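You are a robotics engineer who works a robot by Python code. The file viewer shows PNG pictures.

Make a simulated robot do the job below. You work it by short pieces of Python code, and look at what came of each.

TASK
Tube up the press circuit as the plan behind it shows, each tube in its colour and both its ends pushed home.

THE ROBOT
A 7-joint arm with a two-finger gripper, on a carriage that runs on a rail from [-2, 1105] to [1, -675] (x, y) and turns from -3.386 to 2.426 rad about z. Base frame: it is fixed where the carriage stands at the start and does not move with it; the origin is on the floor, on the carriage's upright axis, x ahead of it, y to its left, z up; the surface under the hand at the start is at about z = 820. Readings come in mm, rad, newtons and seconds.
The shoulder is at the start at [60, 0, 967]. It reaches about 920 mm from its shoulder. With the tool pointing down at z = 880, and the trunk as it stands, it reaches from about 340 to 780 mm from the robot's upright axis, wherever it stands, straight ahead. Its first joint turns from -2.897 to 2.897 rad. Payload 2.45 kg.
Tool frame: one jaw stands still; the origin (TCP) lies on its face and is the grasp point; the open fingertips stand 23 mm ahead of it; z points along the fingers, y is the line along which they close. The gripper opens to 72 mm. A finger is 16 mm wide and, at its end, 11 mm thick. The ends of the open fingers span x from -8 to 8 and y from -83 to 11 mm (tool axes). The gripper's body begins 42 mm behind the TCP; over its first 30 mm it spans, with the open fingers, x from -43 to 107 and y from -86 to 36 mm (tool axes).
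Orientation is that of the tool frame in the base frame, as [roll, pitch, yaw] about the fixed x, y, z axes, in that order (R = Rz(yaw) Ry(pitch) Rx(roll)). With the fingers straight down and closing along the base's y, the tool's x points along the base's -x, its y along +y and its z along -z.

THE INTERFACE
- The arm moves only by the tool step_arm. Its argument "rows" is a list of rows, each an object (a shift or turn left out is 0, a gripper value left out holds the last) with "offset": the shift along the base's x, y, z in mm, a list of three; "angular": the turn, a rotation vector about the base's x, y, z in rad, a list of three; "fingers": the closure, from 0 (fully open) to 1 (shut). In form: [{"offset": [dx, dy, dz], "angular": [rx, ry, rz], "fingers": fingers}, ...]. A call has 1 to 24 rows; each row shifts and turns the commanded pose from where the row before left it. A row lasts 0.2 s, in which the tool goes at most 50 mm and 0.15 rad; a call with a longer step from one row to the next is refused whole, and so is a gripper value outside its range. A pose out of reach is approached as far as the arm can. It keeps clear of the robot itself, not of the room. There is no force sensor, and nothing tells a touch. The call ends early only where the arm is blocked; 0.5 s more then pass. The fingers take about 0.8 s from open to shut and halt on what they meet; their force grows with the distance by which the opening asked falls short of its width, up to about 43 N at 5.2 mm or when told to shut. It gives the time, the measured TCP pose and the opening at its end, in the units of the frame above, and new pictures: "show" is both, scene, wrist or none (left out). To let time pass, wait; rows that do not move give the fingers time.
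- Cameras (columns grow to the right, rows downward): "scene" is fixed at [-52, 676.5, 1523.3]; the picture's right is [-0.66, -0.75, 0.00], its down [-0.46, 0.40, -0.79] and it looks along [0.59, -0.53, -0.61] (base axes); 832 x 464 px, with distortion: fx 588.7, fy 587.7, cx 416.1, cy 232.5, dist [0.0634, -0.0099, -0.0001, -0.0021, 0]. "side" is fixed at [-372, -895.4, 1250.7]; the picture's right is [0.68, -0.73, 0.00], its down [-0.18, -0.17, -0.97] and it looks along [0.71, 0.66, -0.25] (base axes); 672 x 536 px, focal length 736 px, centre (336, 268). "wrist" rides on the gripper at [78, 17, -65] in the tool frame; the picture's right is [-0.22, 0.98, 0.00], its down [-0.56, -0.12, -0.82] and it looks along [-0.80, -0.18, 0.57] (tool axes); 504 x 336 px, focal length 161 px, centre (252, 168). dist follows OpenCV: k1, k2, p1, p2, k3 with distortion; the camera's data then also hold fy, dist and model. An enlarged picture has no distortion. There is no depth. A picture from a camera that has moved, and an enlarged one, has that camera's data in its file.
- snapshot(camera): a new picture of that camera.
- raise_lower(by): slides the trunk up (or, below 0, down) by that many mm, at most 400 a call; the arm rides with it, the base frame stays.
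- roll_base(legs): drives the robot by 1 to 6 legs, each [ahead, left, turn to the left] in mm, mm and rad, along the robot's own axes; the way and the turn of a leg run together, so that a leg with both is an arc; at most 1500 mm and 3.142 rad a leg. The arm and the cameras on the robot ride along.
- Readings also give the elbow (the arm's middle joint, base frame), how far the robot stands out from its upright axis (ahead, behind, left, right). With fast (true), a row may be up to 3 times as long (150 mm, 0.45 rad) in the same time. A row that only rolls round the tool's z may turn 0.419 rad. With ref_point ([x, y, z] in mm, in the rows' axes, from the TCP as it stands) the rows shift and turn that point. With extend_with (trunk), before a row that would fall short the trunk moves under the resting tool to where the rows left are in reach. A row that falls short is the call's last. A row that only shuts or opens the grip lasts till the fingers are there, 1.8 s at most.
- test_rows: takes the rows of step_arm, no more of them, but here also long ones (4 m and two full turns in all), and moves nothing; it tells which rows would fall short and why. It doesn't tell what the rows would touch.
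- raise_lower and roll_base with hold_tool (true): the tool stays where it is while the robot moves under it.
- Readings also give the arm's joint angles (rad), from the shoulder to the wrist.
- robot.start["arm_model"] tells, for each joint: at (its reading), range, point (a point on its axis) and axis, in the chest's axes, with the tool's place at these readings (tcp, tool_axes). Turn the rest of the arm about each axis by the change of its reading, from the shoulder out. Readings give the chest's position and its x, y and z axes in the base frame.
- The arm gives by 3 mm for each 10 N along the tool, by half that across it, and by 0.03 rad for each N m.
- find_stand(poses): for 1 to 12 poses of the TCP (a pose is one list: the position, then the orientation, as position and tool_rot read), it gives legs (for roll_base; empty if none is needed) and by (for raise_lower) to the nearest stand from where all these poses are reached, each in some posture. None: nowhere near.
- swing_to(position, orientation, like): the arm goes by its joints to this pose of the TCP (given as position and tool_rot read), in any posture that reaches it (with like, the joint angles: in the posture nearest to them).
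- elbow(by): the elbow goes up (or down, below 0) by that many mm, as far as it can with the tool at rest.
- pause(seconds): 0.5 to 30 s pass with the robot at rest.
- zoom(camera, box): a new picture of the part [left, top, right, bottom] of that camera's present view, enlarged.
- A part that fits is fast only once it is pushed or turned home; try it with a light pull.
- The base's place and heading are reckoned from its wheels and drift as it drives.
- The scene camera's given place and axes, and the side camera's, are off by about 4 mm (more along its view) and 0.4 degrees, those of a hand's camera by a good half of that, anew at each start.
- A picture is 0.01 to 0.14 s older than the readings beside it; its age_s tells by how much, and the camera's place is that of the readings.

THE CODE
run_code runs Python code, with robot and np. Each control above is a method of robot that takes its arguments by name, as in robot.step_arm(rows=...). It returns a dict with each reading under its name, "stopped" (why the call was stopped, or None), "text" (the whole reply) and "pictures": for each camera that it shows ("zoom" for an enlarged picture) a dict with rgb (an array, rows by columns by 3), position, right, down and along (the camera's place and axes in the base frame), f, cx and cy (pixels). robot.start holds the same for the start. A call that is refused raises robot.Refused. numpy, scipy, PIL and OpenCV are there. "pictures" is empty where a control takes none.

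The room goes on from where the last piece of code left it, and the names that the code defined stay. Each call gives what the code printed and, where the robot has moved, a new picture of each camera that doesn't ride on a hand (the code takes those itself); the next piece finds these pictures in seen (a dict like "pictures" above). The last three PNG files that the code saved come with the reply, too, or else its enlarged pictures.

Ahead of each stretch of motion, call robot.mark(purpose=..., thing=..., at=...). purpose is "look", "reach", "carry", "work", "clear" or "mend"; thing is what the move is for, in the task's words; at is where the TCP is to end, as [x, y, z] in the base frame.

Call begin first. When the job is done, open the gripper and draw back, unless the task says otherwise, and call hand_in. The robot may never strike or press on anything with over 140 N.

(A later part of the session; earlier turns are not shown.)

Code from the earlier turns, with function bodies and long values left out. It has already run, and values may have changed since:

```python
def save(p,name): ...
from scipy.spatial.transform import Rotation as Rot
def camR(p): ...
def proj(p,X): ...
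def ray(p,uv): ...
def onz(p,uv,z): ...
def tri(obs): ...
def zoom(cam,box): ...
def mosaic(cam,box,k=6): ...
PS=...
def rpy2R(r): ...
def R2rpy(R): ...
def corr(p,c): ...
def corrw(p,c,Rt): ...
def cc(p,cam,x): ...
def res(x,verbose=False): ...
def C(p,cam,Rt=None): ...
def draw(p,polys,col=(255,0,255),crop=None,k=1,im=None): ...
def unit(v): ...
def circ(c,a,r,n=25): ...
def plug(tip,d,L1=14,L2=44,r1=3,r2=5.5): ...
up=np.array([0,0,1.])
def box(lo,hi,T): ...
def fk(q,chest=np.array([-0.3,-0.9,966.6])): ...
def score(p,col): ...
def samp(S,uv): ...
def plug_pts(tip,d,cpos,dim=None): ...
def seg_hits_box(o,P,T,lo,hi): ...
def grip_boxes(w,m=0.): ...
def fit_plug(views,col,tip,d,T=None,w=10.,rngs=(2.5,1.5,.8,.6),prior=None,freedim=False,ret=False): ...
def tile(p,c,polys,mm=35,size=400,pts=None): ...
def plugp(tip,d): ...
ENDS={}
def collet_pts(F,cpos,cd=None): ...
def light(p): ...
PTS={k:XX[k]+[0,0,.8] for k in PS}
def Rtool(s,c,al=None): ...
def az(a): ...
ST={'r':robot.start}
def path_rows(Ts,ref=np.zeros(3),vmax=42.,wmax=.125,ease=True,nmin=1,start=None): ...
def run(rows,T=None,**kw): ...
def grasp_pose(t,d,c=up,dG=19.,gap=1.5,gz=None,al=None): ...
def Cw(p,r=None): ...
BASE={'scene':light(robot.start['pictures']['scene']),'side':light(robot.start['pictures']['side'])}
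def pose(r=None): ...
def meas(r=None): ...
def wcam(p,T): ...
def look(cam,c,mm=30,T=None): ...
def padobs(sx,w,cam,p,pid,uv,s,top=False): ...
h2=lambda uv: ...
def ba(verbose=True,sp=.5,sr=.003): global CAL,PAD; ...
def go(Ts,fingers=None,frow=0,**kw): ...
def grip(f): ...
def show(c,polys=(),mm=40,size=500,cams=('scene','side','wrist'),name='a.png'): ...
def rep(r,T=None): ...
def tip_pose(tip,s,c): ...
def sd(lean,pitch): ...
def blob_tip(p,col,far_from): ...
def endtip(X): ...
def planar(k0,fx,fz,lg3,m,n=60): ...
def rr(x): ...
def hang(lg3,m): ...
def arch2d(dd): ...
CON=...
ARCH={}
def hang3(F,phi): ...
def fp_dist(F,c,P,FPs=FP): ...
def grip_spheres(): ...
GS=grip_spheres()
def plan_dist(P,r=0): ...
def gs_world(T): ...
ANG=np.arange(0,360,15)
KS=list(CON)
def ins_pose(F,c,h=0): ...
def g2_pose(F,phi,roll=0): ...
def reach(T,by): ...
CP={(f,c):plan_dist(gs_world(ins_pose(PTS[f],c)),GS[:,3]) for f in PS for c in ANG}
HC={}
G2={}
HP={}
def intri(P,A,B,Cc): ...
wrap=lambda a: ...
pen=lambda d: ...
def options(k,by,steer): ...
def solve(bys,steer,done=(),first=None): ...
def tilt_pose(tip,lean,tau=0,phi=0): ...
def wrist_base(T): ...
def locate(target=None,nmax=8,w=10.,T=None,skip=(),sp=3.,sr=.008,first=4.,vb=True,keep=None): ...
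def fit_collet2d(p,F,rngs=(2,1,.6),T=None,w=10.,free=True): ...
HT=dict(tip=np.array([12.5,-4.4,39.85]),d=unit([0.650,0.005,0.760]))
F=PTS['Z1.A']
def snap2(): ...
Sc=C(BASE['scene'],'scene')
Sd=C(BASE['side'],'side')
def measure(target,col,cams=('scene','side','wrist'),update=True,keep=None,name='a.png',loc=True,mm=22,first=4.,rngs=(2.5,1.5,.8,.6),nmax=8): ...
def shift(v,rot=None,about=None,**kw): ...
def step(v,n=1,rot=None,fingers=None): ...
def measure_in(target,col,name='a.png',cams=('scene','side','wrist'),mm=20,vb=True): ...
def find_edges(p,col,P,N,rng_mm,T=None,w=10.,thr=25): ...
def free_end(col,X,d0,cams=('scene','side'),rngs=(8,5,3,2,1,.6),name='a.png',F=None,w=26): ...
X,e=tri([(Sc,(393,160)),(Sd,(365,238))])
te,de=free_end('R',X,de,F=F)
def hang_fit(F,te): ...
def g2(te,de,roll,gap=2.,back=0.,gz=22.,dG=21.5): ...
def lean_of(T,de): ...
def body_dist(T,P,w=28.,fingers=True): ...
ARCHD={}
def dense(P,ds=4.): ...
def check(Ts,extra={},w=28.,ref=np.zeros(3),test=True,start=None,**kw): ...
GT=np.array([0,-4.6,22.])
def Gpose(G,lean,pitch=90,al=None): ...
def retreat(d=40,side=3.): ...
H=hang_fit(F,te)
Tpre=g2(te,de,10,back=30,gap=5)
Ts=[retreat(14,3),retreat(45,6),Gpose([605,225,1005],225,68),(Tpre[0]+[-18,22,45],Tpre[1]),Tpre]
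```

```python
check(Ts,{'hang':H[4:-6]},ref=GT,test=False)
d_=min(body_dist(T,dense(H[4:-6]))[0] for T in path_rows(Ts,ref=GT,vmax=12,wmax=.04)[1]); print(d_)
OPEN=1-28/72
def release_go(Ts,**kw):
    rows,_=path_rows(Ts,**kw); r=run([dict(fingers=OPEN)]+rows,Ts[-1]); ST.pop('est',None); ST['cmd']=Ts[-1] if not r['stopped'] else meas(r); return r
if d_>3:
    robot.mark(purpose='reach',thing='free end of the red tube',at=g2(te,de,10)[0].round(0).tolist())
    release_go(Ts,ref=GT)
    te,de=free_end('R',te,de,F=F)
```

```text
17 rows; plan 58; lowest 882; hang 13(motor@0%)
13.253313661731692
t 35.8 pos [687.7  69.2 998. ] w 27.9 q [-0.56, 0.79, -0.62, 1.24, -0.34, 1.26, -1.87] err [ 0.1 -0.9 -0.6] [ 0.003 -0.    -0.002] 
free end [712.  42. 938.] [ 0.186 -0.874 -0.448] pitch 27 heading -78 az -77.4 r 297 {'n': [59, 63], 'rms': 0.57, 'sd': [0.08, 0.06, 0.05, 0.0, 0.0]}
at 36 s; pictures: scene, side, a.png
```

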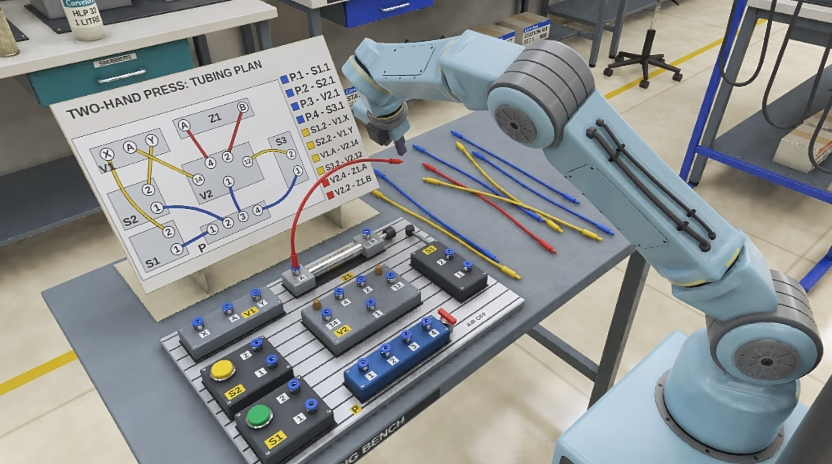

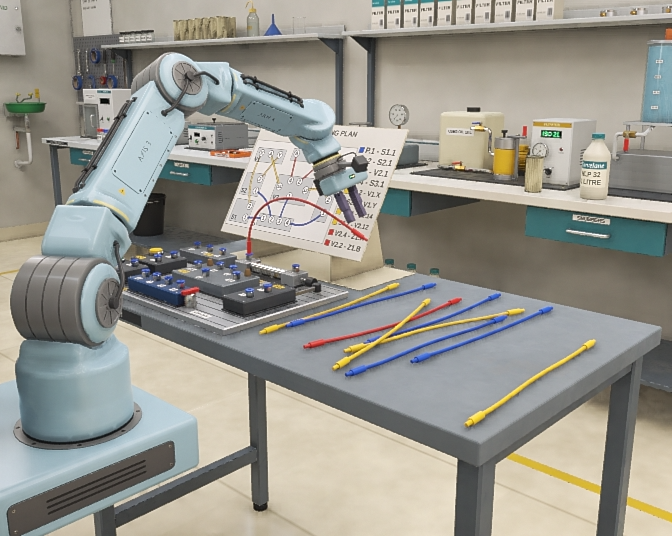

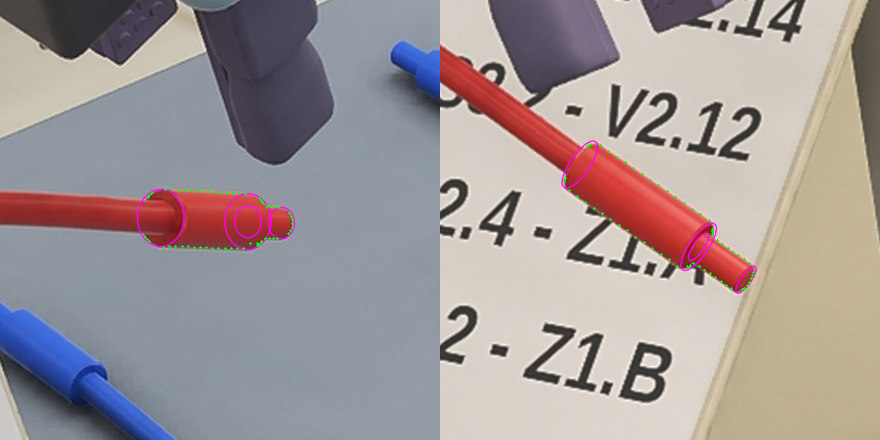

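```python
def hand_offset(col,te,de,w=28):
    """true minus commanded hand place, across the wrist camera's view, from a plug whose place is known"""
    p=look('wrist',te-de*20,32,pose())
    t3,d3,i=fit_plug([p],col,te,de,T=pose(),w=w,rngs=(4,2,1,.6),prior=lambda a,b:np.r_[(b-de)/.01,((a-te)@unit(te-p['position']))/.7],ret=True)
    o=(te-de*20)-(t3-d3*20); print('hand offset',o.round(2),i['n'],i['rms']); ST['ho']=tile(p,te-de*20,plugp(t3,d3),32,440,i['E'][0][0])
    return o if i['n'][0]>15 and np.linalg.norm(o)<6 else np.zeros(3)
def in_hand(col,tg,dg_,off=np.zeros(3),name='a.png'):
    T=(pose()[0]+off,pose()[1]); V=[look(k,tg-dg_*15,30,T) for k in('scene','side','wrist')]; V=[p for p in V if p is not None]
    pr=lambda a,b:np.r_[((T[1].T@(a-b*25-T[0]))[1]+4.45)/.6,(T[1].T@b)[1]/.02,(a-tg)/2]
    t2,d2,i=fit_plug(V,col,tg,dg_,T=T,w=9,ret=True,prior=pr,rngs=(3,2,1,.6)); E=i.pop('E'); ht=dict(tip=T[1].T@(t2-T[0]),d=T[1].T@d2)
    print('in hand',ht['tip'].round(2),ht['d'].round(3),i); HT.update(ht)
    save(np.hstack([tile(p,t2-d2*15,plugp(t2,d2),30,440,e[0]) for p,e in zip(V,E)]),name); return t2,d2
off=hand_offset('R',te,de); Tg=g2(te,de,10,gap=1.5); Tg=(Tg[0]-off,Tg[1])
def go_grip(Ts,**kw):
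    rows,_=path_rows(Ts,**kw); r=run(rows+[dict(),dict(fingers=1)],Ts[-1]); ST.pop('est',None); ST['cmd']=Ts[-1] if not r['stopped'] else meas(r); return r
go_grip([Tg],vmax=20,ref=GT)
t2,d2=in_hand('R',te+Tg[1][:,1]*2.1,de,off)
```

```text
hand offset [ 0.63  0.61 -0.6 ] [53] 0.26
t 37.3 pos [695.1  67.6 968.2] w 8.4 q [-0.52, 0.82, -0.58, 1.26, -0.3, 1.18, -1.87] err [-1.6  0.2  1. ] [-0.001  0.     0.001] 
in hand [13.34 -4.19 38.36] [ 0.637 -0.002  0.771] {'n': [15, 39, 37], 'rms': 0.43, 'sd': [0.04, 0.04, 0.05, 0.0, 0.0]}
at 37 s; pictures: scene, side, a.png
```

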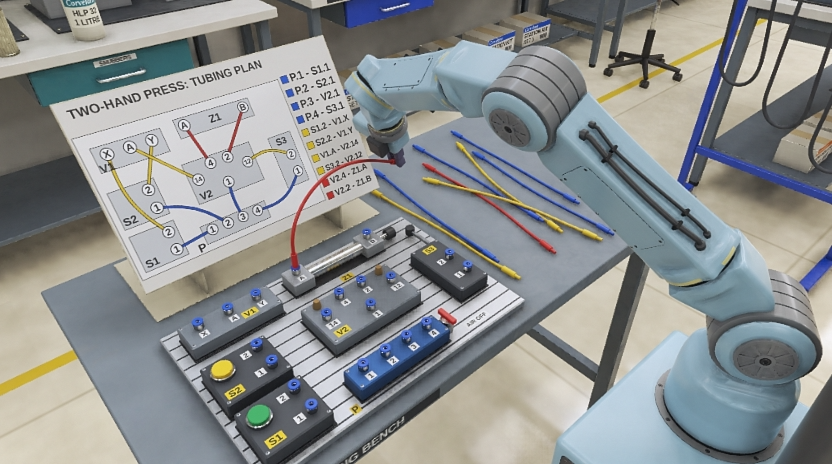

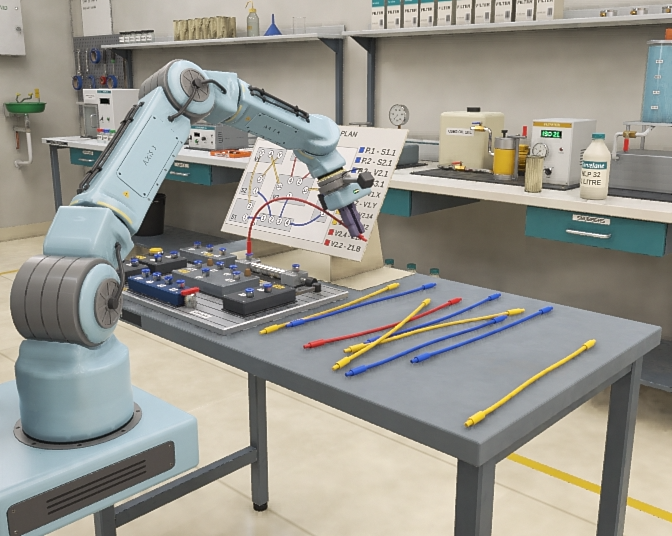

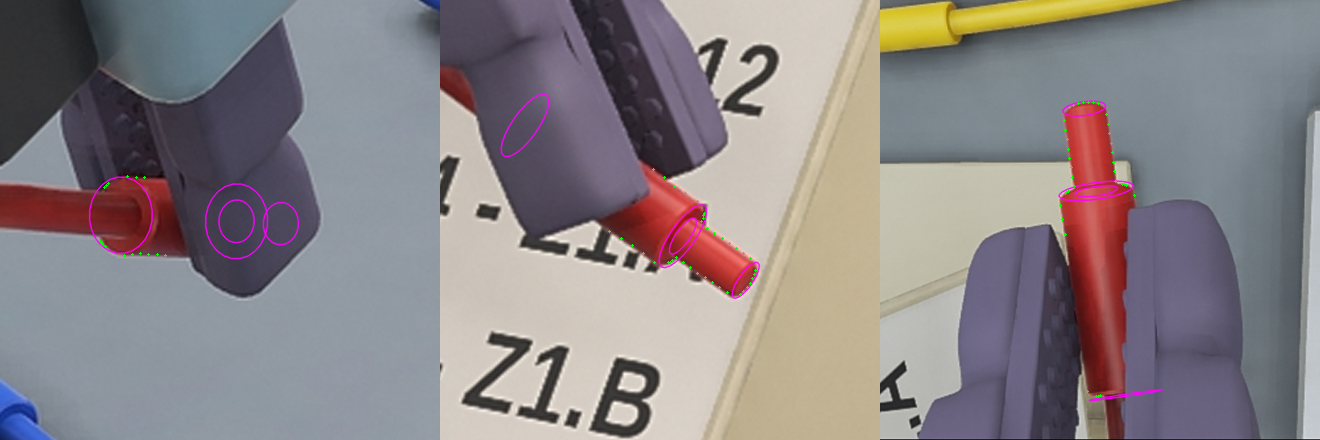

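```python
def polar_path(A,B,t0,lean0,pitch0,lean1,h=4.,lift=0.,zmid=None):
    """tip poses that take a held free end round the fitting A to above B"""
    a0=np.degrees(np.arctan2(*(t0-A)[[1,0]])); a1=a0+wrap(np.degrees(np.arctan2(*(B-A)[[1,0]]))-a0); r0=np.linalg.norm((t0-A)[:2]); r1=np.linalg.norm((B-A)[:2]); Ts=[]
    for fr,fa,fp,z in((.22,.25,.35,max(t0[2],935)+lift),(.62,.65,.8,928+lift),(.95,.97,1.,903+lift*.3)):
        Ts.append(tip_pose(np.r_[(A+az(a0+(a1-a0)*fa)*(r0+(r1-r0)*fr))[:2],z],*sd(lean0+(lean1-lean0)*fa,pitch0+(90-pitch0)*fp)))
    return Ts+[tilt_pose(B+[0,0,h],lean1)]
A=PTS['Z1.A']; F=PTS['V2.4']; DONE={'Z1.A'}
Ts=polar_path(A,F,t2,278,27,150)
if check(Ts,w=9,ref=HT['tip']):
    robot.mark(purpose='carry',thing='red tube, second end, to V2.4',at=Ts[-1][0].round(0).tolist())
    go(Ts,ref=HT['tip']); t2,d2=measure('V2.4','R',keep=True)
```

```text
22 rows; plan 36; lowest 896; 
every row is in reach
t 42.3 pos [540.4 321.4 918.2] w 8.4 q [-1.51, 1.16, -1.36, 1.7, 0.56, 0.84, 0.43] err [-0.4 -0.6  0.7] [ 0.001 -0.     0.001] 
locate: shift [ 0.63 -0.38 -0.25] turn [0.0025 0.     0.0028] sd [0.04 0.04 0.03] | V2.4:0.7 V2.14:1.6 V2.1:0.8 V2.2:0.6 V2.12:2.5 V1.Y:0.2 Z1.A:0.9 S3.1:2.5 | out []
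tip - V2.4: [ 1.66 -1.05  3.49] dir [-0.006  0.007 -1.   ] {'n': [0, 45, 33], 'rms': 0.25, 'sd': [0.04, 0.05, 0.02, 0.0, 0.0]} 
  in hand [12.51 -4.38 39.34] [ 0.643 -0.001  0.766] change [ 1.   -0.8  -0.23]
at 42 s; pictures: scene, side, a.png
```

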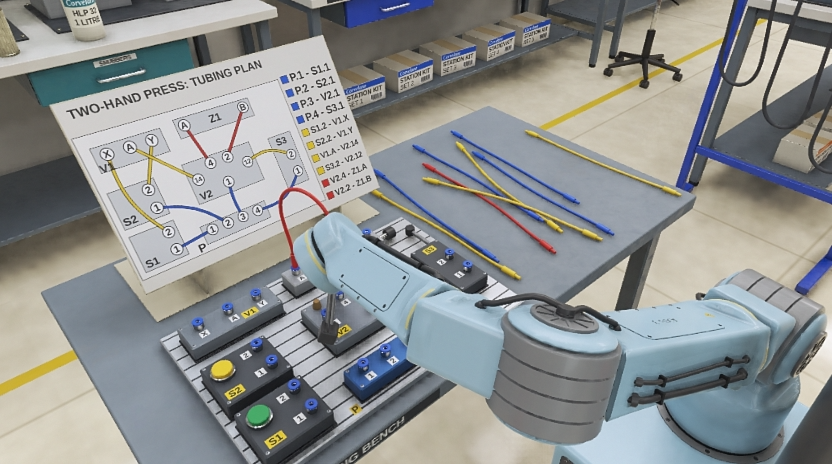

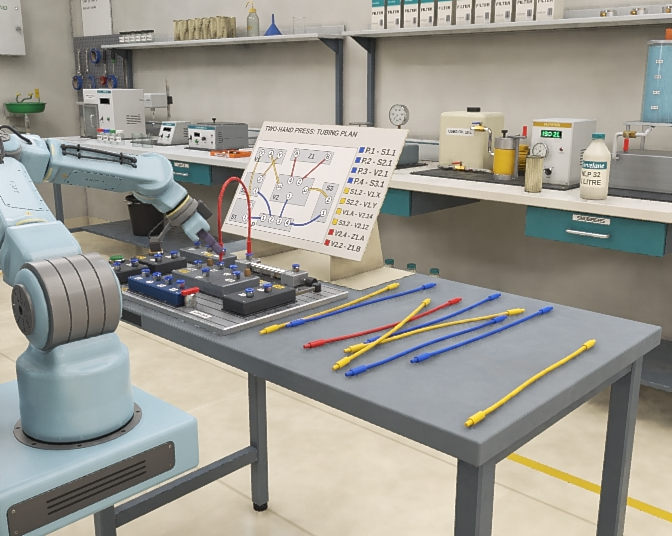

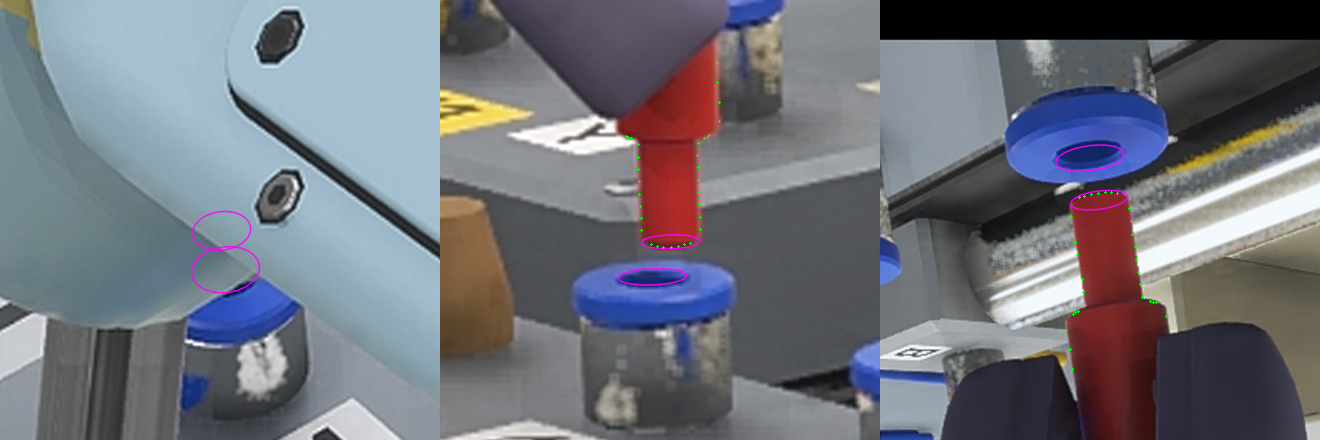

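```python
print(ST['r']['elbow'])
def centre(target,col,tol=.35,tries=3,h=1.2,**kw):
    F=PTS[target]; t2,d2=ST['tip']
    for i in range(tries):
        e=np.linalg.norm((t2-F)[:2])
        if e<tol and (i>0 or t2[2]-F[2]<3): return True
        tilt=np.cross(d2,-up); rot=tilt if np.linalg.norm(tilt)>.02 else None
        step(np.r_[(F-t2)[:2],min(0,F[2]+h-t2[2]) if t2[2]-F[2]>.5 else F[2]+h-t2[2]],2 if i==0 else 1,rot=rot)
        t2,d2=measure(target,col,**kw)
    return np.linalg.norm((t2-F)[:2])<tol*1.5
def gap_view(target,name='b.png'):
    F=PTS[target]; p0,R0=pose(); t2,d2=ST['tip']
    Tt=(F-11.05*up-ST['est'][1]@HT['tip'],ST['est'][1]); V=[look(k,F+[0,0,6],22,Tt) for k in('scene','side','wrist')]
    save(np.hstack([tile(p,F+[0,0,4],[circ(F,up,5.1)],20,440) for p in V if p is not None]),name)
def push(target,depth=20.5):
    F=PTS[target]; t2,d2=ST['tip']; z0=meas()[0][2]; h=t2[2]-F[2]; p,R=pose(); dz=h+depth
    rows=[dict(offset=[float(F[0]-t2[0])*.5,float(F[1]-t2[1])*.5,-(h+3)])]+[dict(offset=[0,0,-(depth-3)*f]) for f in(.4,.35,.25)]+[dict()]
    tot=np.sum([r.get('offset',[0,0,0]) for r in rows],0); T=(p+tot,R); r=run(rows,T)
    if r['stopped']: ST['cmd']=meas(r); return None
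    ST['cmd']=T; got=z0-meas()[0][2]-h; print('depth by readings %.1f'%got); ST['depth']=depth; return got
def pull(target):
    z0=meas()[0][2]; step([0,0,ST['depth']-11+3],2); print('rose %.1f'%(meas()[0][2]-z0)); DONE.add(target); gap_view(target)
def home(target,col,what,**kw):
    robot.mark(purpose='work',thing='push %s home in %s'%(what,target),at=(pose()[0]+PTS[target]-11*up-ST['tip'][0]).round(0).tolist())
    if not centre(target,col,**kw): print('NOT CENTRED'); return False
    got=push(target)
    if got is None or got<9: gap_view(target); print('NOT HOME'); return False
    robot.mark(purpose='work',thing='light pull on %s in %s'%(what,target),at=meas()[0].round(0).tolist()); pull(target); return True
home('V2.4','R','the red tube')
```

```text
[116.8, 374.7, 1118.6]
t 43.2 pos [538.3 322.6 916.2] w 8.4 q [-1.52, 1.16, -1.36, 1.7, 0.56, 0.84, 0.43] err [-0.8 -0.4  1. ] [ 0.002 -0.002  0.004] 
locate: shift [-0.15 -0.44  0.66] turn [0.0018 0.     0.0038] sd [0.04 0.04 0.04] | V2.14:1.6 V2.1:1.3 V2.2:0.5 V2.12:2.0 V1.Y:0.2 Z1.A:0.9 S3.1:2.1 | out ['V2.4']
tip - V2.4: [-0.91  0.02  2.08] dir [-0.009  0.005 -1.   ] {'n': [0, 44, 33], 'rms': 0.29, 'sd': [0.05, 0.05, 0.04, 0.0, 0.0]} 
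  in hand [12.67 -4.37 39.27] [ 0.644 -0.004  0.765] change [-0.14  0.1  -0.04]
t 43.7 pos [540.1 322.8 915.2] w 8.4 q [-1.51, 1.17, -1.36, 1.7, 0.56, 0.84, 0.43] err [ 0.1 -0.2  0.8] [ 0.002 -0.001  0.003] 
locate: shift [ 0.45 -0.75  0.54] turn [ 0.0009 -0.0027  0.0029] sd [0.04 0.04 0.04] | V2.14:1.2 V2.1:1.3 V2.2:2.3 V2.12:0.5 V1.Y:0.3 S3.1:0.8 | out ['V2.4', 'Z1.A']
tip - V2.4: [ 0.75 -0.39  1.04] dir [-0.007  0.006 -1.   ] {'n': [0, 45, 33], 'rms': 0.3, 'sd': [0.06, 0.07, 0.03, 0.01, 0.0]} 
  in hand [12.67 -4.38 39.37] [ 0.646 -0.003  0.764] change [ 0.05 -0.04 -0.08]
t 44.1 pos [537.4 322.2 915.4] w 8.4 q [-1.52, 1.17, -1.36, 1.7, 0.56, 0.84, 0.43] err [-1.9 -1.2  1. ] [ 0.002 -0.001  0.005] 
locate: shift [ 0.29 -0.32  0.57] turn [0.0024 0.0001 0.0038] sd [0.04 0.04 0.04] | V2.4:0.7 V2.14:2.0 V2.1:0.9 V2.2:0.3 V2.12:2.7 V1.Y:0.2 Z1.A:0.7 S3.1:2.0 | out []
tip - V2.4: [-0.18  0.43  1.07] dir [-0.009  0.006 -1.   ] {'n': [0, 45, 33], 'rms': 0.4, 'sd': [0.06, 0.06, 0.04, 0.0, 0.0]} 
  in hand [12.56 -4.39 39.39] [ 0.644 -0.004  0.765] change [ 0.08 -0.06  0.05]
t 45.2 pos [538.2 321.8 902.7] w 8.4 q [-1.52, 1.19, -1.35, 1.71, 0.58, 0.8, 0.45] err [-1.2 -1.4  9.9] [-0.004 -0.018  0.001] 
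depth by readings 11.6
t 45.8 pos [538.7 321.7 903. ] w 8.4 q [-1.51, 1.18, -1.34, 1.71, 0.57, 0.82, 0.44] err [-0.7 -1.5 -2.3] [ 0.001 -0.     0.002] 
rose 0.3
at 46 s; pictures: scene, side, a.png, b.png
```

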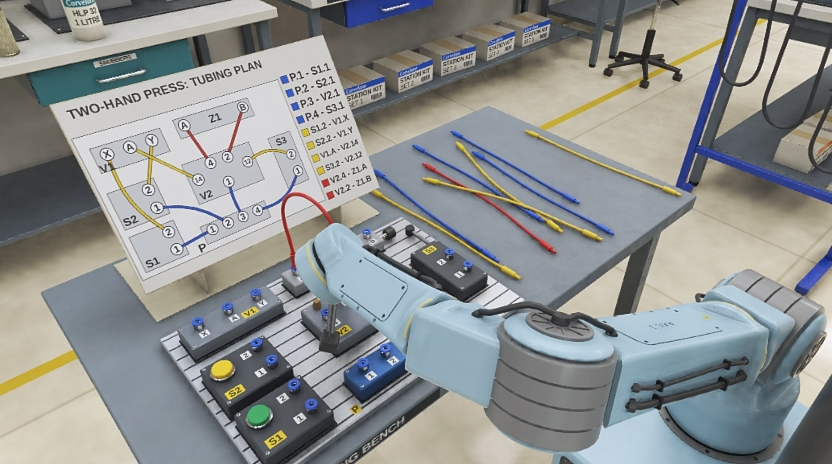

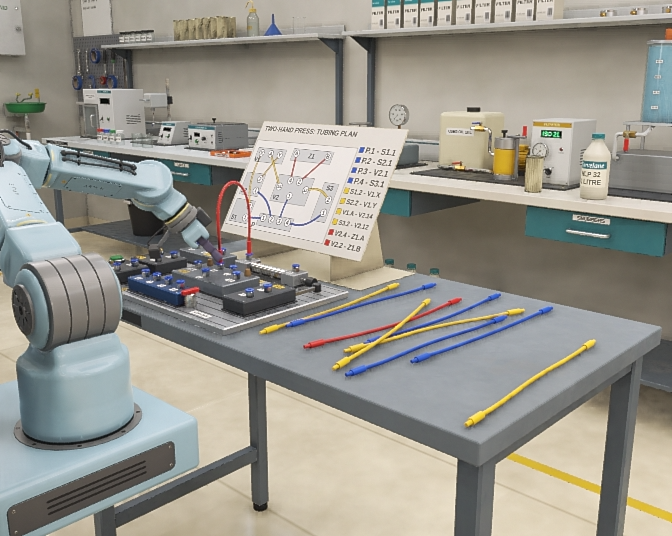

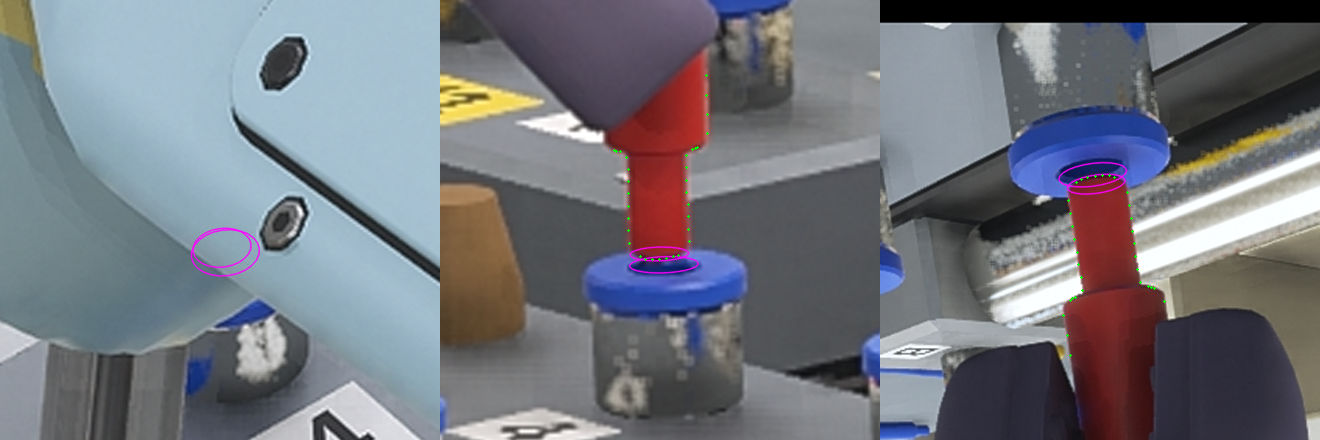

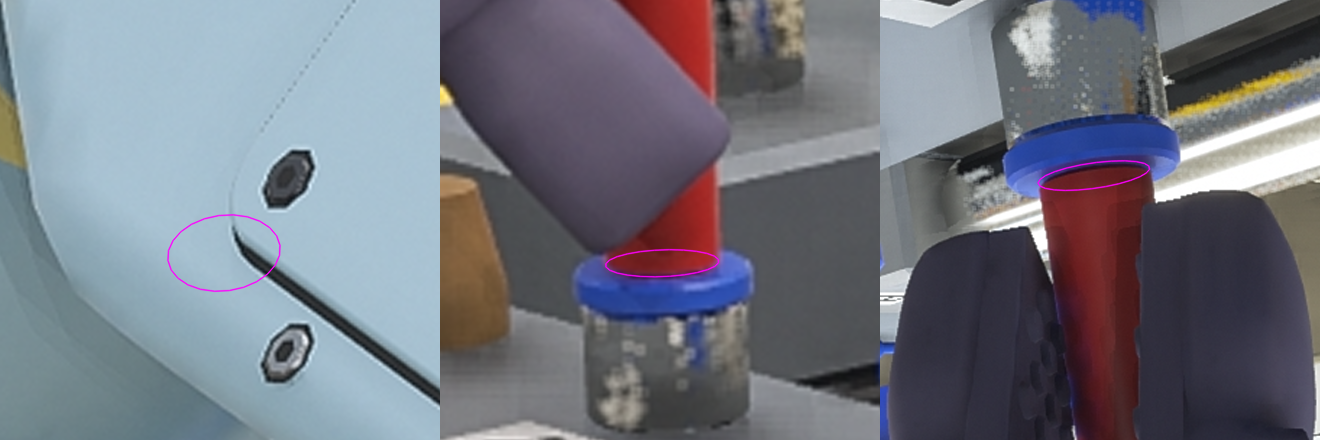

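```python
ba(sp=.8,sr=.004)
def arch_model(a,b):
    A,B=PTS[a],PTS[b]; dd=np.linalg.norm(B-A); P=arch2d(dd); P=np.vstack([[[0,15],[0,27]],P,[[dd,27],[dd,15]]]); return A-11*up+np.outer(P[:,0],unit(B-A))+np.outer(P[:,1],up)
for k in CON: ARCH[k]=arch_model(*CON[k])
ST.pop('est',None); c=ARCH['r1'].mean(0)-[0,0,20]
V=show(c,[ARCH['r1']],110,650,cams=('scene','side'))
```

```text
t:pad1_72_0 scene 0 [-2.6  0.2]
   t:pad1_None_0 side 0 [ 5.5 -0. ]
cal [ -0.873    0.4323  -2.698   -0.0035  -0.0051   0.0036  -0.1255  -5.1209  -0.2912  -0.0017   0.001    0.0045   1.18     0.385   -0.5944   0.0001  -0.0014
  -0.0028 875.4043 824.3426   7.7324   0.9343 -31.5126] cost 44.2 200 mount [ 76.41  17.83 -60.44]
sd [1.0975 1.0224 0.8224 0.0003 0.0003 0.0012 1.5771 1.6245 0.6052 0.0002 0.0002 0.0011 0.2489 0.2284 0.2257 0.0016 0.0019 0.0017 0.3863 0.4102 0.0901 0.0806
 0.2251] [0.49 0.44 0.39]
 pose 0 [-0.2  -0.28  0.01] [-0.0002  0.0006 -0.0007]
 pose 1 [-0.52  0.53  0.36] [ 0.0019 -0.0025 -0.0021]
 pose 2 [ 0.95 -0.33 -0.3 ] [ 0.0019 -0.0058 -0.0026]
 pose 3 [-0.97  0.72  0.36] [0.0014 0.0002 0.0039]
 pose 4 [ 0.84 -0.42 -0.3 ] [0.0018 0.0002 0.0013]
at 46 s; pictures: a.png
```

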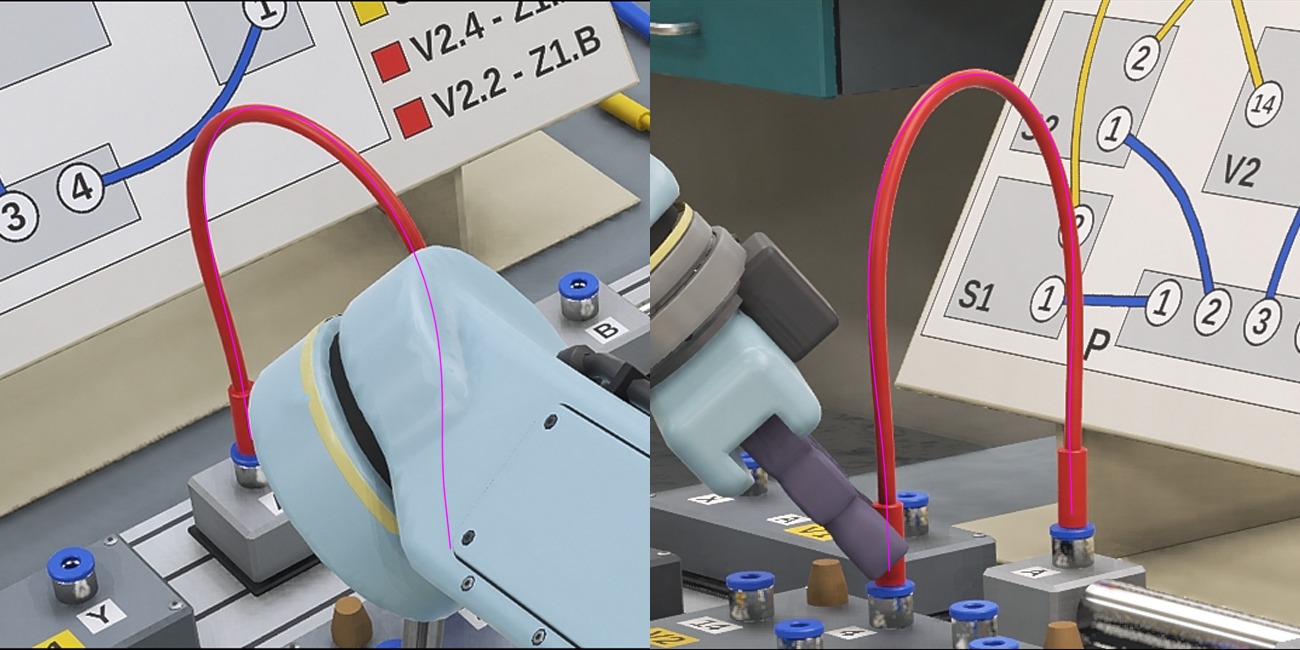

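```python
FP=[(-9,50,-32,17),(24,78,-80,36),(11,52,-14,23),(36,165,-32,42),(104,146,8,42)]
CL={(f,c):np.array([fp_dist(PTS[f],c,ARCH[k],FP) for k in KS]) for f in PS for c in ANG}
def options(k,by):
    O=[]
    for a,b in(CON[k],CON[k][::-1]):
        th=np.degrees(np.arctan2(*(PTS[b]-PTS[a])[[1,0]]))
        for ph in ANG:
            if abs(wrap(ph-th))>150 or HP[a,ph]<20 or not reach(g2_pose(PTS[a],ph),by): continue
            e=PTS[a]+303*az(ph)
            if e[0]<290: continue
            sw=np.array([intri(ARCH[j],PTS[a],e,PTS[b]) for j in KS])*3.
            base=(wrap(ph-th)/100)**2+min((wrap(ph)/90)**2,(wrap(ph-180)/90)**2+1.2)
            c1s=[c for c in ANG if abs(wrap(ph-c))>=60 and CP[a,c]>15 and reach(ins_pose(PTS[a],c,25),by)]
            c2s=[c for c in ANG if abs(wrap(c-th))<=115 and CP[b,c]>15 and reach(ins_pose(PTS[b],c,25),by)]
            if not c1s or not c2s: continue
            O.append((a,b,ph,base,np.minimum(pen(HC[a,ph])*.5,3)+pen(G2[a,ph]-6)+sw,c1s,np.array([(wrap(ph-c-180)/200)**2+(wrap(c-190)/110)**2 for c in c1s]),np.array([pen(CL[a,c]) for c in c1s]),
                      c2s,np.array([((wrap(th-ph)+wrap(th-c))/170)**2+(wrap(c-th)/130)**2+(wrap(c-190)/140)**2 for c in c2s]),np.array([pen(CL[b,c]) for c in c2s])))
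    return O
def solve(bys,done,by0=0,sw=2.):
    OP={(k,by):options(k,by) for k in KS if k not in done for by in bys}; m0=sum(1<<KS.index(k) for k in done); best={(m0,by0):(0,[])}
    for n in range(len(done),10):
        nb={}; cache={}
        for (m,b0),(c0,pl) in best.items():
            mask=np.array([(m>>i)&1 for i in range(10)],float)
            for i,k in enumerate(KS):
                if mask[i]: continue
                for by in bys:
                    if (m,k,by) not in cache:
                        bb=None
                        for a,b,ph,base,hp,c1s,k1,p1,c2s,k2,p2 in OP[k,by]:
                            x1=k1+p1@mask; x2=k2+p2@mask; j1=x1.argmin(); j2=x2.argmin(); c=base+hp@mask+x1[j1]+x2[j2]
                            if bb is None or c<bb[0]: bb=(c,(k,by,a,int(c1s[j1]),'droop',int(ph),b,int(c2s[j2]),round(c,1),round(float(p1[j1]@mask),1),round(float(hp@mask),1),round(float(p2[j2]@mask),1)))
                        cache[m,k,by]=bb
                    bb=cache[m,k,by]
                    if bb is None: continue
                    c=c0+bb[0]+(sw if by!=b0 else 0); key=(m|1<<i,by)
                    if key not in nb or c<nb[key][0]: nb[key]=(c,pl+[bb[1]])
        best=nb
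    return best
for bys,sw in(([0,280],2),([0,280],30),([0],0),([150],0)):
    for key,s in solve(bys,['r1'],sw=sw).items():
        print(bys,sw,key,round(s[0],1))
        for l in s[1]: print('  ',*l)
```

```text
[0, 280] 2 (1023, 0) 23.1
   y2 280 V1.Y 165 droop 90 S2.2 180 1.8 0.0 0.0 0.0
   y3 280 V2.14 165 droop 105 V1.A 75 6.2 0.0 3.0 0.0
   b2 280 S2.1 165 droop 270 P.2 210 1.4 0.0 0.0 0.0
   y1 280 S1.2 180 droop 30 V1.X 90 1.3 0.0 0.0 0.0
   b3 0 P.3 180 droop 345 V2.1 285 1.1 0.0 0.0 0.0
   r2 0 V2.2 240 droop 300 Z1.B 285 1.7 0.0 0.0 0.0
   b1 0 P.1 150 droop 90 S1.1 135 3.5 1.7 0.0 0.0
   y4 0 V2.12 180 droop 315 S3.2 225 0.8 0.0 0.0 0.0
   b4 0 P.4 180 droop 285 S3.1 225 1.4 0.1 0.0 0.0
[0, 280] 2 (1023, 280) 21.3
   y2 280 V1.Y 165 droop 90 S2.2 180 1.8 0.0 0.0 0.0
   y3 280 V2.14 165 droop 105 V1.A 75 6.2 0.0 3.0 0.0
   b2 280 S2.1 165 droop 270 P.2 210 1.4 0.0 0.0 0.0
   b3 280 P.3 210 droop 345 V2.1 285 1.2 0.0 0.0 0.0
   r2 280 V2.2 240 droop 300 Z1.B 285 1.7 0.0 0.0 0.0
   y4 280 V2.12 180 droop 315 S3.2 225 0.8 0.0 0.0 0.0
   b4 280 P.4 210 droop 285 S3.1 225 1.5 0.0 0.0 0.0
   y1 280 S1.2 180 droop 30 V1.X 90 1.3 0.0 0.0 0.0
   b1 280 P.1 150 droop 90 S1.1 135 3.5 1.7 0.0 0.0
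[0, 280] 30 (1023, 0) 79.1
   y2 280 V1.Y 165 droop 90 S2.2 180 1.8 0.0 0.0 0.0
   y3 280 V2.14 165 droop 105 V1.A 75 6.2 0.0 3.0 0.0
   b2 280 S2.1 165 droop 270 P.2 210 1.4 0.0 0.0 0.0
   y1 280 S1.2 180 droop 30 V1.X 90 1.3 0.0 0.0 0.0
   b1 0 P.1 150 droop 90 S1.1 135 3.5 1.7 0.0 0.0
   b3 0 P.3 180 droop 345 V2.1 285 1.1 0.0 0.0 0.0
   r2 0 V2.2 240 droop 300 Z1.B 285 1.7 0.0 0.0 0.0
   y4 0 V2.12 180 droop 315 S3.2 225 0.8 0.0 0.0 0.0
   b4 0 P.4 180 droop 285 S3.1 225 1.4 0.1 0.0 0.0
[0, 280] 30 (1023, 280) 49.3
   y2 280 V1.Y 165 droop 90 S2.2 180 1.8 0.0 0.0 0.0
   y3 280 V2.14 165 droop 105 V1.A 75 6.2 0.0 3.0 0.0
   b2 280 S2.1 165 droop 270 P.2 210 1.4 0.0 0.0 0.0
   y1 280 S1.2 180 droop 30 V1.X 90 1.3 0.0 0.0 0.0
   b1 280 P.1 150 droop 90 S1.1 135 3.5 1.7 0.0 0.0
   b3 280 P.3 210 droop 345 V2.1 285 1.2 0.0 0.0 0.0
   r2 280 V2.2 240 droop 300 Z1.B 285 1.7 0.0 0.0 0.0
   y4 280 V2.12 180 droop 315 S3.2 225 0.8 0.0 0.0 0.0
   b4 280 P.4 210 droop 285 S3.1 225 1.5 0.0 0.0 0.0
[0] 0 (1023, 0) 87.0
   y1 0 V1.X 240 droop 180 S1.2 195 1.8 0.0 0.0 0.0
   y3 0 V1.A 210 droop 270 V2.14 165 7.9 0.1 6.0 0.0
   y2 0 V1.Y 300 droop 195 S2.2 210 48.8 19.5 6.0 20.2
   b2 0 S2.1 210 droop 270 P.2 210 20.1 17.6 1.0 0.0
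   b1 0 P.1 150 droop 90 S1.1 135 3.5 1.7 0.0 0.0
   b3 0 P.3 180 droop 345 V2.1 285 1.1 0.0 0.0 0.0
   r2 0 V2.2 240 droop 300 Z1.B 285 1.7 0.0 0.0 0.0
   y4 0 V2.12 180 droop 315 S3.2 225 0.8 0.0 0.0 0.0
   b4 0 P.4 180 droop 285 S3.1 225 1.4 0.1 0.0 0.0
[150] 0 (1023, 150) 24.7
   y2 150 V1.Y 120 droop 180 S2.2 165 2.1 0.0 0.0 0.0
   y3 150 V1.A 105 droop 165 V2.14 210 10.7 4.7 3.0 0.3
   b2 150 S2.1 165 droop 270 P.2 210 1.4 0.0 0.0 0.0
   y1 150 V1.X 120 droop 180 S1.2 180 2.0 0.0 0.0 0.0
   b1 150 P.1 150 droop 90 S1.1 135 3.5 1.7 0.0 0.0
   b3 150 P.3 180 droop 345 V2.1 285 1.1 0.0 0.0 0.0
   r2 150 V2.2 240 droop 300 Z1.B 285 1.7 0.0 0.0 0.0
   y4 150 V2.12 180 droop 315 S3.2 225 0.8 0.0 0.0 0.0
   b4 150 P.4 180 droop 285 S3.1 225 1.4 0.1 0.0 0.0
at 46 s; pictures: none, as the robot has not moved
```

```python
ARCHD['r1']=ARCH['r1']
ZT=824.34
def table_end(k,name='b.png',cams=('scene','side'),rngs=(3,1.5,.8,.6)):
    t,d=ENDS[k]; V=[look(c,t-d*20,40) for c in cams]; V=[p for p in V if p is not None]
    t2,d2,i=fit_plug(V,k[0],t,d,rngs=rngs,ret=True,T=pose(),w=28,prior=lambda a,b:np.r_[((a-b*25)[2]-ZT)/.5,(b[2]-d[2])/.03]); E=i.pop('E')
    print(k,t2.round(1),d2.round(3),i['n'],i['rms'],'moved',(t2-t).round(1))
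    if name: save(np.hstack([tile(p,t2-d2*20,plugp(t2,d2),35,400,e[0]) for p,e in zip(V,E)]),name)
    if sum(i['n'])>40: ENDS[k]=(t2,d2)
    return t2,d2
for k,(t,d) in list(ENDS.items()):
    if k in PTS and k not in('B2n','Y1f','B1f','B1n'): ENDS[k]=(PTS[k]+20*d,d)
t,d=table_end('Y4n',cams=('side','scene'))
def g1(t,d,h=0.,gap=1.5): 
    p,R=grasp_pose(t,d,dG=19.5,gap=gap); return (p+[0,0,h],R)
Ts=[retreat(14,3),retreat(45,6),Gpose([470,280,985],165,78),Gpose([415,-120,985],180,38),g1(t,d,80,4),g1(t,d,25,3)]
if check(Ts,{'r1':ARCH['r1'][:-6]},ref=GT):
    robot.mark(purpose='reach',thing='yellow tube for S2.2 - V1.Y, first end',at=g1(t,d)[0].round(0).tolist())
    release_go(Ts,ref=GT,vmax=48); print(ST['r']['elbow'])
    off=hand_offset('Y',t,d); T=(pose()[0]+off,pose()[1])
    V=[look(k,t-d*20+[0,0,12],35) for k in('scene','side')]; save(np.hstack([tile(p,t-d*20+[0,0,12],box((-7.7,.9,-31),(7.7,3,23),T),35,440) for p in V]+[ST['ho']]),'a.png')
```

```text
Y4n [ 363.3 -431.2  824.3] [-0.999 -0.041 -0.002] [63, 63] 0.27 moved [ 0.1  0.  -0. ]
24 rows; plan 189; lowest 866; r1 1(fix@0%)
every row is in reach
t 51.3 pos [ 399.3 -421.4  865.1] w 27.8 q [0.29, 1.17, -0.89, 1.27, -0.47, 1.77, -1.6] err [-2.6  0.1 -0.7] [ 0.002 -0.    -0.005] 
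[419.0, -142.6, 1103.4]
hand offset [-0.68 -1.02 -2.64] [41] 0.21
at 51 s; pictures: scene, side, b.png, a.png
```

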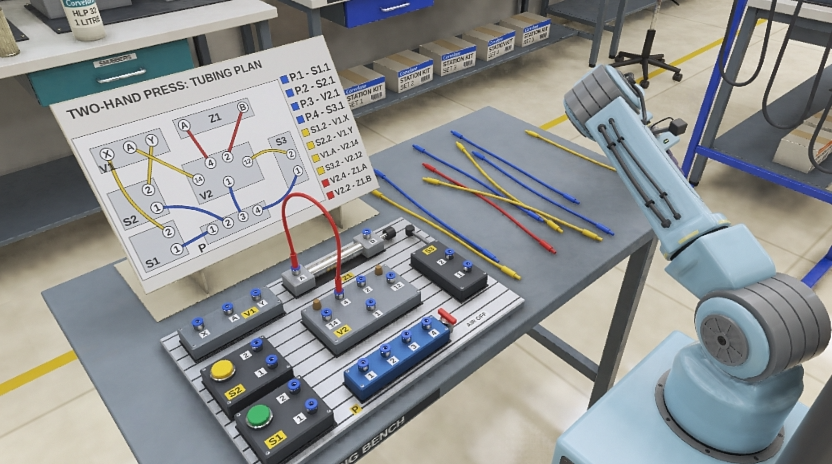

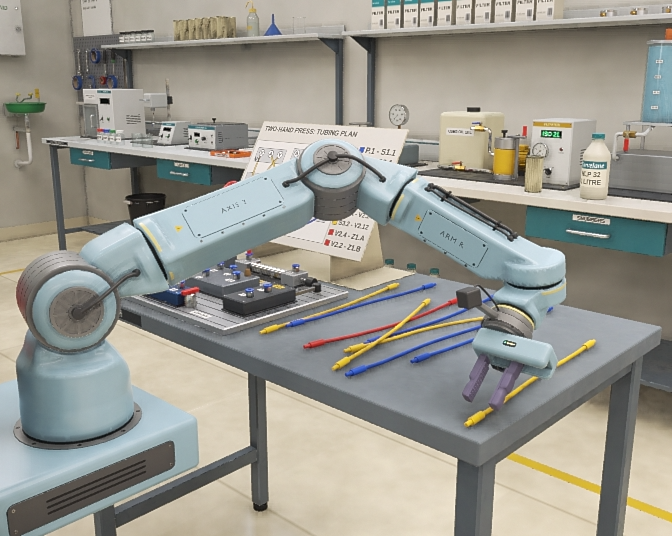

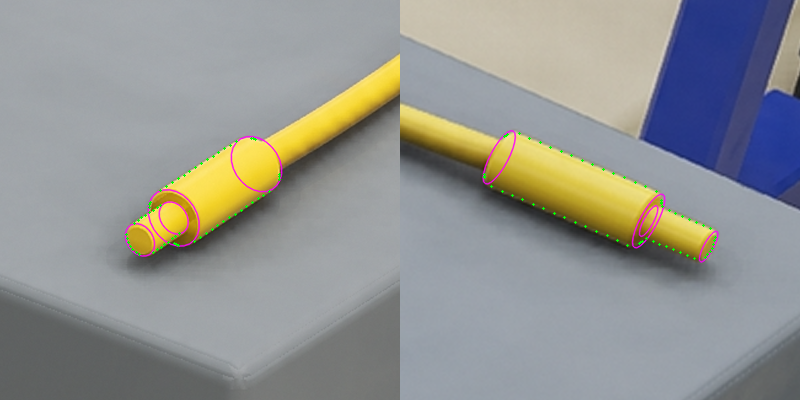

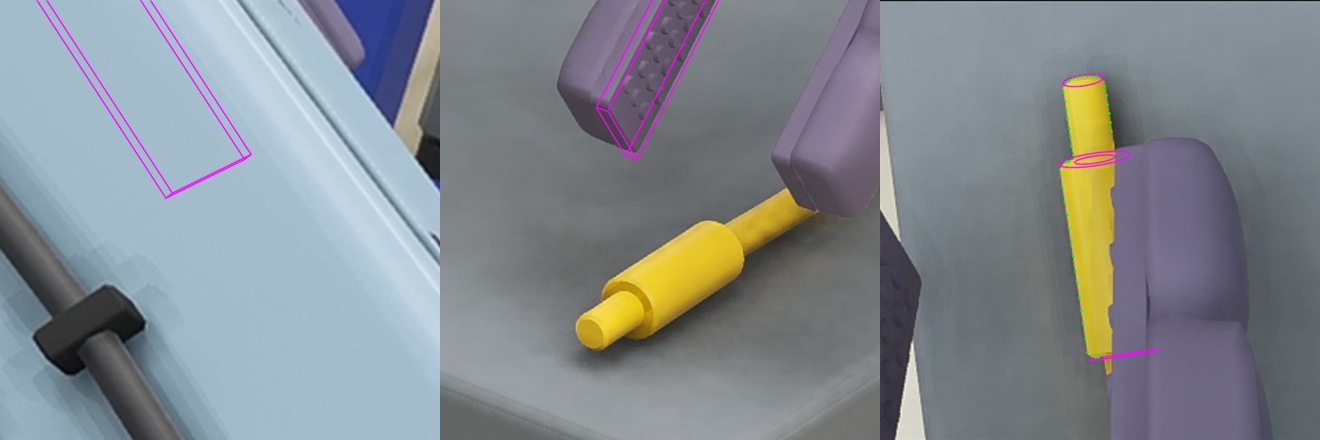

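```python
def hand_offset(col,te,de,w=28):
    p=look('wrist',te-de*20,32,pose()); v=unit(te-de*20-p['position']); o0=.6*(meas()[0]-pose()[0]-RB); o0=v*(o0@v)
    t3,d3,i=fit_plug([p],col,te-o0,de,T=pose(),w=w,rngs=(4,2,1,.6),prior=lambda a,b:np.r_[(b-de)/.006,np.ones(6)*((a-b*20-(te-de*20-o0))@v)/.03],ret=True)
    o=(te-de*20)-(t3-d3*20); print('hand offset',o.round(2),i['n'],i['rms']); ST['ho']=tile(p,te-de*20,plugp(t3,d3),32,440,i['E'][0][0])
    return o if i['n'][0]>15 and np.linalg.norm(o)<8 else o0
RB=np.array([-1.2,-.4,.55])
off=hand_offset('Y',t,d); Tg=g1(t,d,-.3,1.3); Tg=(Tg[0]-off,Tg[1])
go_grip([Tg],vmax=20,ref=GT)
t2,d2=in_hand('Y',t+Tg[1][:,1]*1.9,d,off)
```

```text
hand offset [-0.2  -0.57 -0.64] [42] 0.36
t 53.0 pos [ 401.4 -422.9  841.2] w 8.7 q [0.29, 1.21, -0.89, 1.26, -0.42, 1.74, -1.59] err [-0.8 -0.3  0.1] [ 0.001 -0.    -0.003] 
in hand [13.32 -4.75 41.42] [0.643 0.001 0.766] {'n': [0, 39, 38], 'rms': 0.61, 'sd': [0.06, 0.06, 0.06, 0.0, 0.01]}
at 53 s; pictures: scene, side, a.png
```

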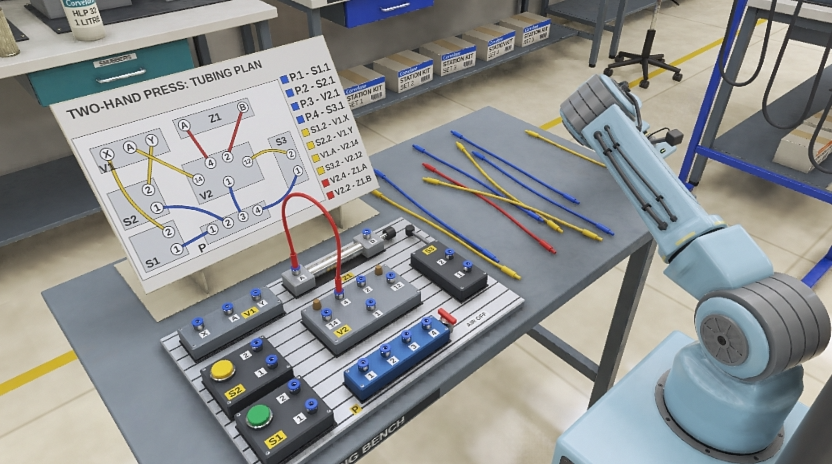

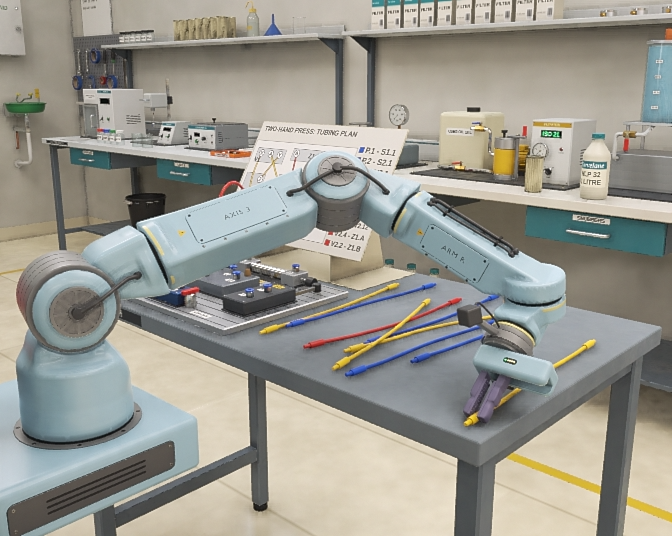

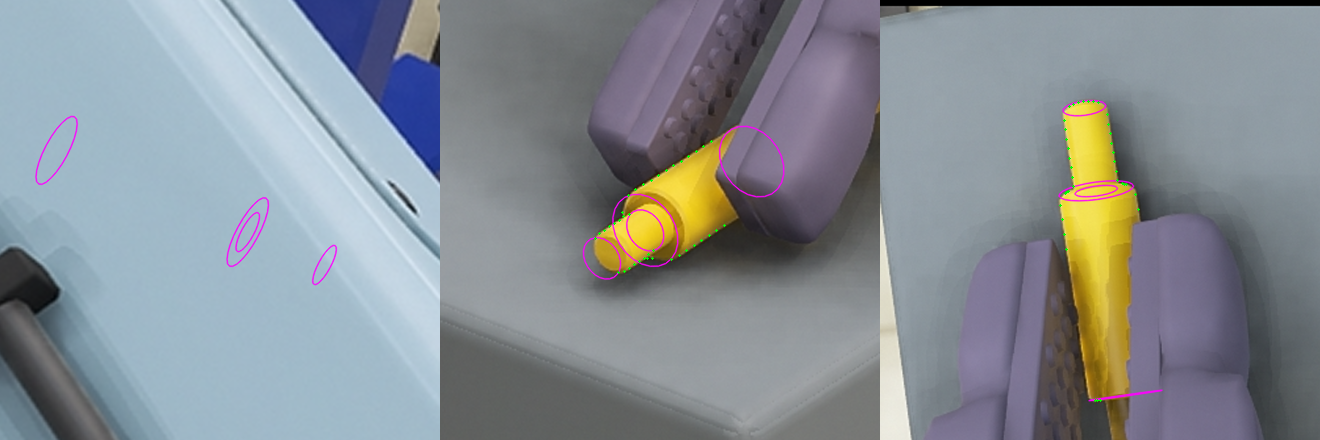

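```python
HT=dict(tip=np.array([12.9,-4.45,40.9]),d=unit([.643,0,.766]))
Ts=[tilt_pose([372,-428,880],182,80,2),tilt_pose([405,-400,1010],184,62,8),tilt_pose([450,-320,1090],195,55,75),tilt_pose([480,-225,1100],200,45,130),tilt_pose([500,-150,1085],190,20,115)]
if check(Ts,w=9,ref=HT['tip']):
    robot.mark(purpose='carry',thing='yellow tube, first end, to V1.Y',at=tilt_pose(PTS['V1.Y'],165)[0].round(0).tolist())
    go(Ts,ref=HT['tip']); SEQ=snap2()
```

```text
24 rows; plan 379; lowest 841; 
every row is in reach
t 58.3 pos [ 475.5 -136.  1119.9] w 8.7 q [-0.88, -0.21, -1.11, 2.19, -0.43, 0.25, -0.34] err [-2.1  0.7  0.6] [ 0.002  0.001 -0.   ]
at 59 s; pictures: scene, side
```

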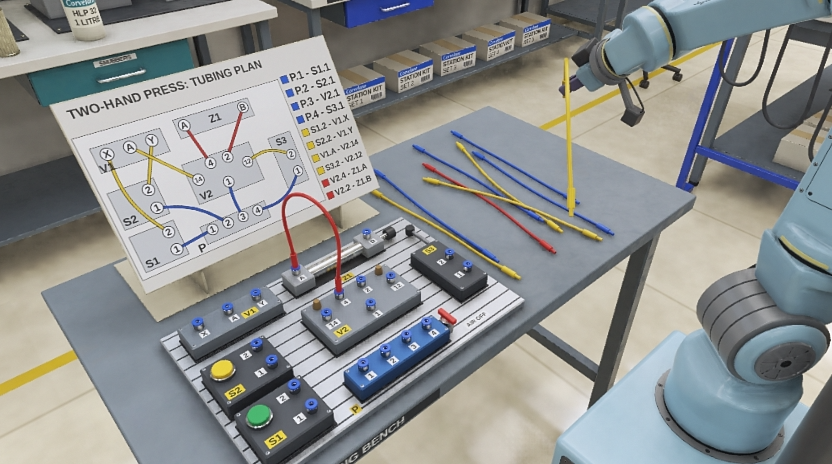

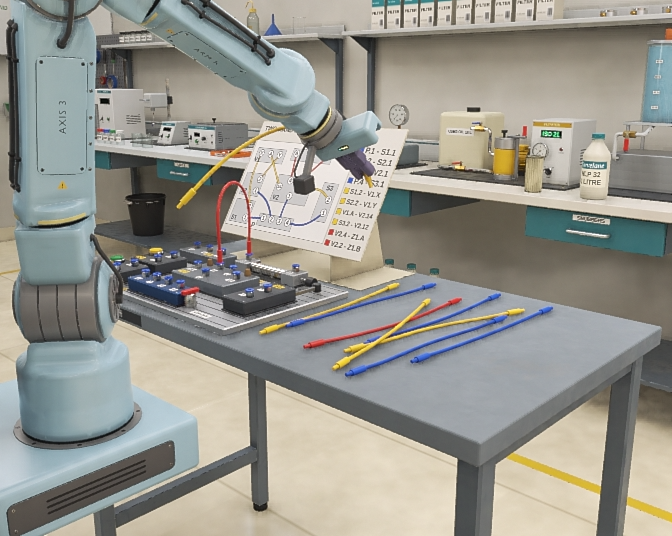

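```python
Sc=C(BASE['scene'],'scene'); Sd=C(BASE['side'],'side')
X,e=tri([(Sc,(571,214)),(Sd,(179,208))]); tp=pose()[0]+pose()[1]@HT['tip']; print(X,e,np.degrees(np.arctan2(*(X-tp)[[1,0]])))
b0=np.array(ST['r']['robot x, y, heading']); m0=meas()[0]; print(b0)
r=robot.roll_base(legs=[[0,270,0]]); ST['r']=r; print(r['text']); b1=np.array(r['robot x, y, heading']); print(b1-b0,meas()[0]-m0)
ST['cmd']=(pose()[0]+np.r_[(b1-b0)[:2],0],pose()[1])
tp,tR=pose(); th=tp+tR@HT['tip']; dh=tR@HT['d']
V=show(th-dh*12,plugp(th,dh),35,440)
```

```text
[ 301.25790972   83.32050472 1050.38390926] [1.1074927879156038, 1.107492787915569] 130.42431217036375
[ 2.9  2.6 -0. ]
time_s: 64.3
position: [474.9, 129.8, 1119.9]
tool_rot: [-2.681, 0.737, -2.667]
width: 8.7
joint angles: [-0.883, -0.206, -1.11, 2.189, -0.429, 0.246, -0.337]
elbow: [44.2, 197.2, 1369.9]
trunk travel left (down, up): [-450.0, 140.0]
robot x, y, heading: [-1.4, 268.3, -0.005]
stands out: [501.0, 228.0, 1048.0, 1154.0]
chest position: [-1.1, 269.3, 968.3]
chest axes: [[1.0, -0.0056, 0.0], [0.0056, 1.0, -0.0001], [0.0, 0.0001, 1.0]]
[ -4.3   265.7    -0.005] [ -0.6 265.8   0. ]
at 66 s; pictures: scene, side, a.png
```

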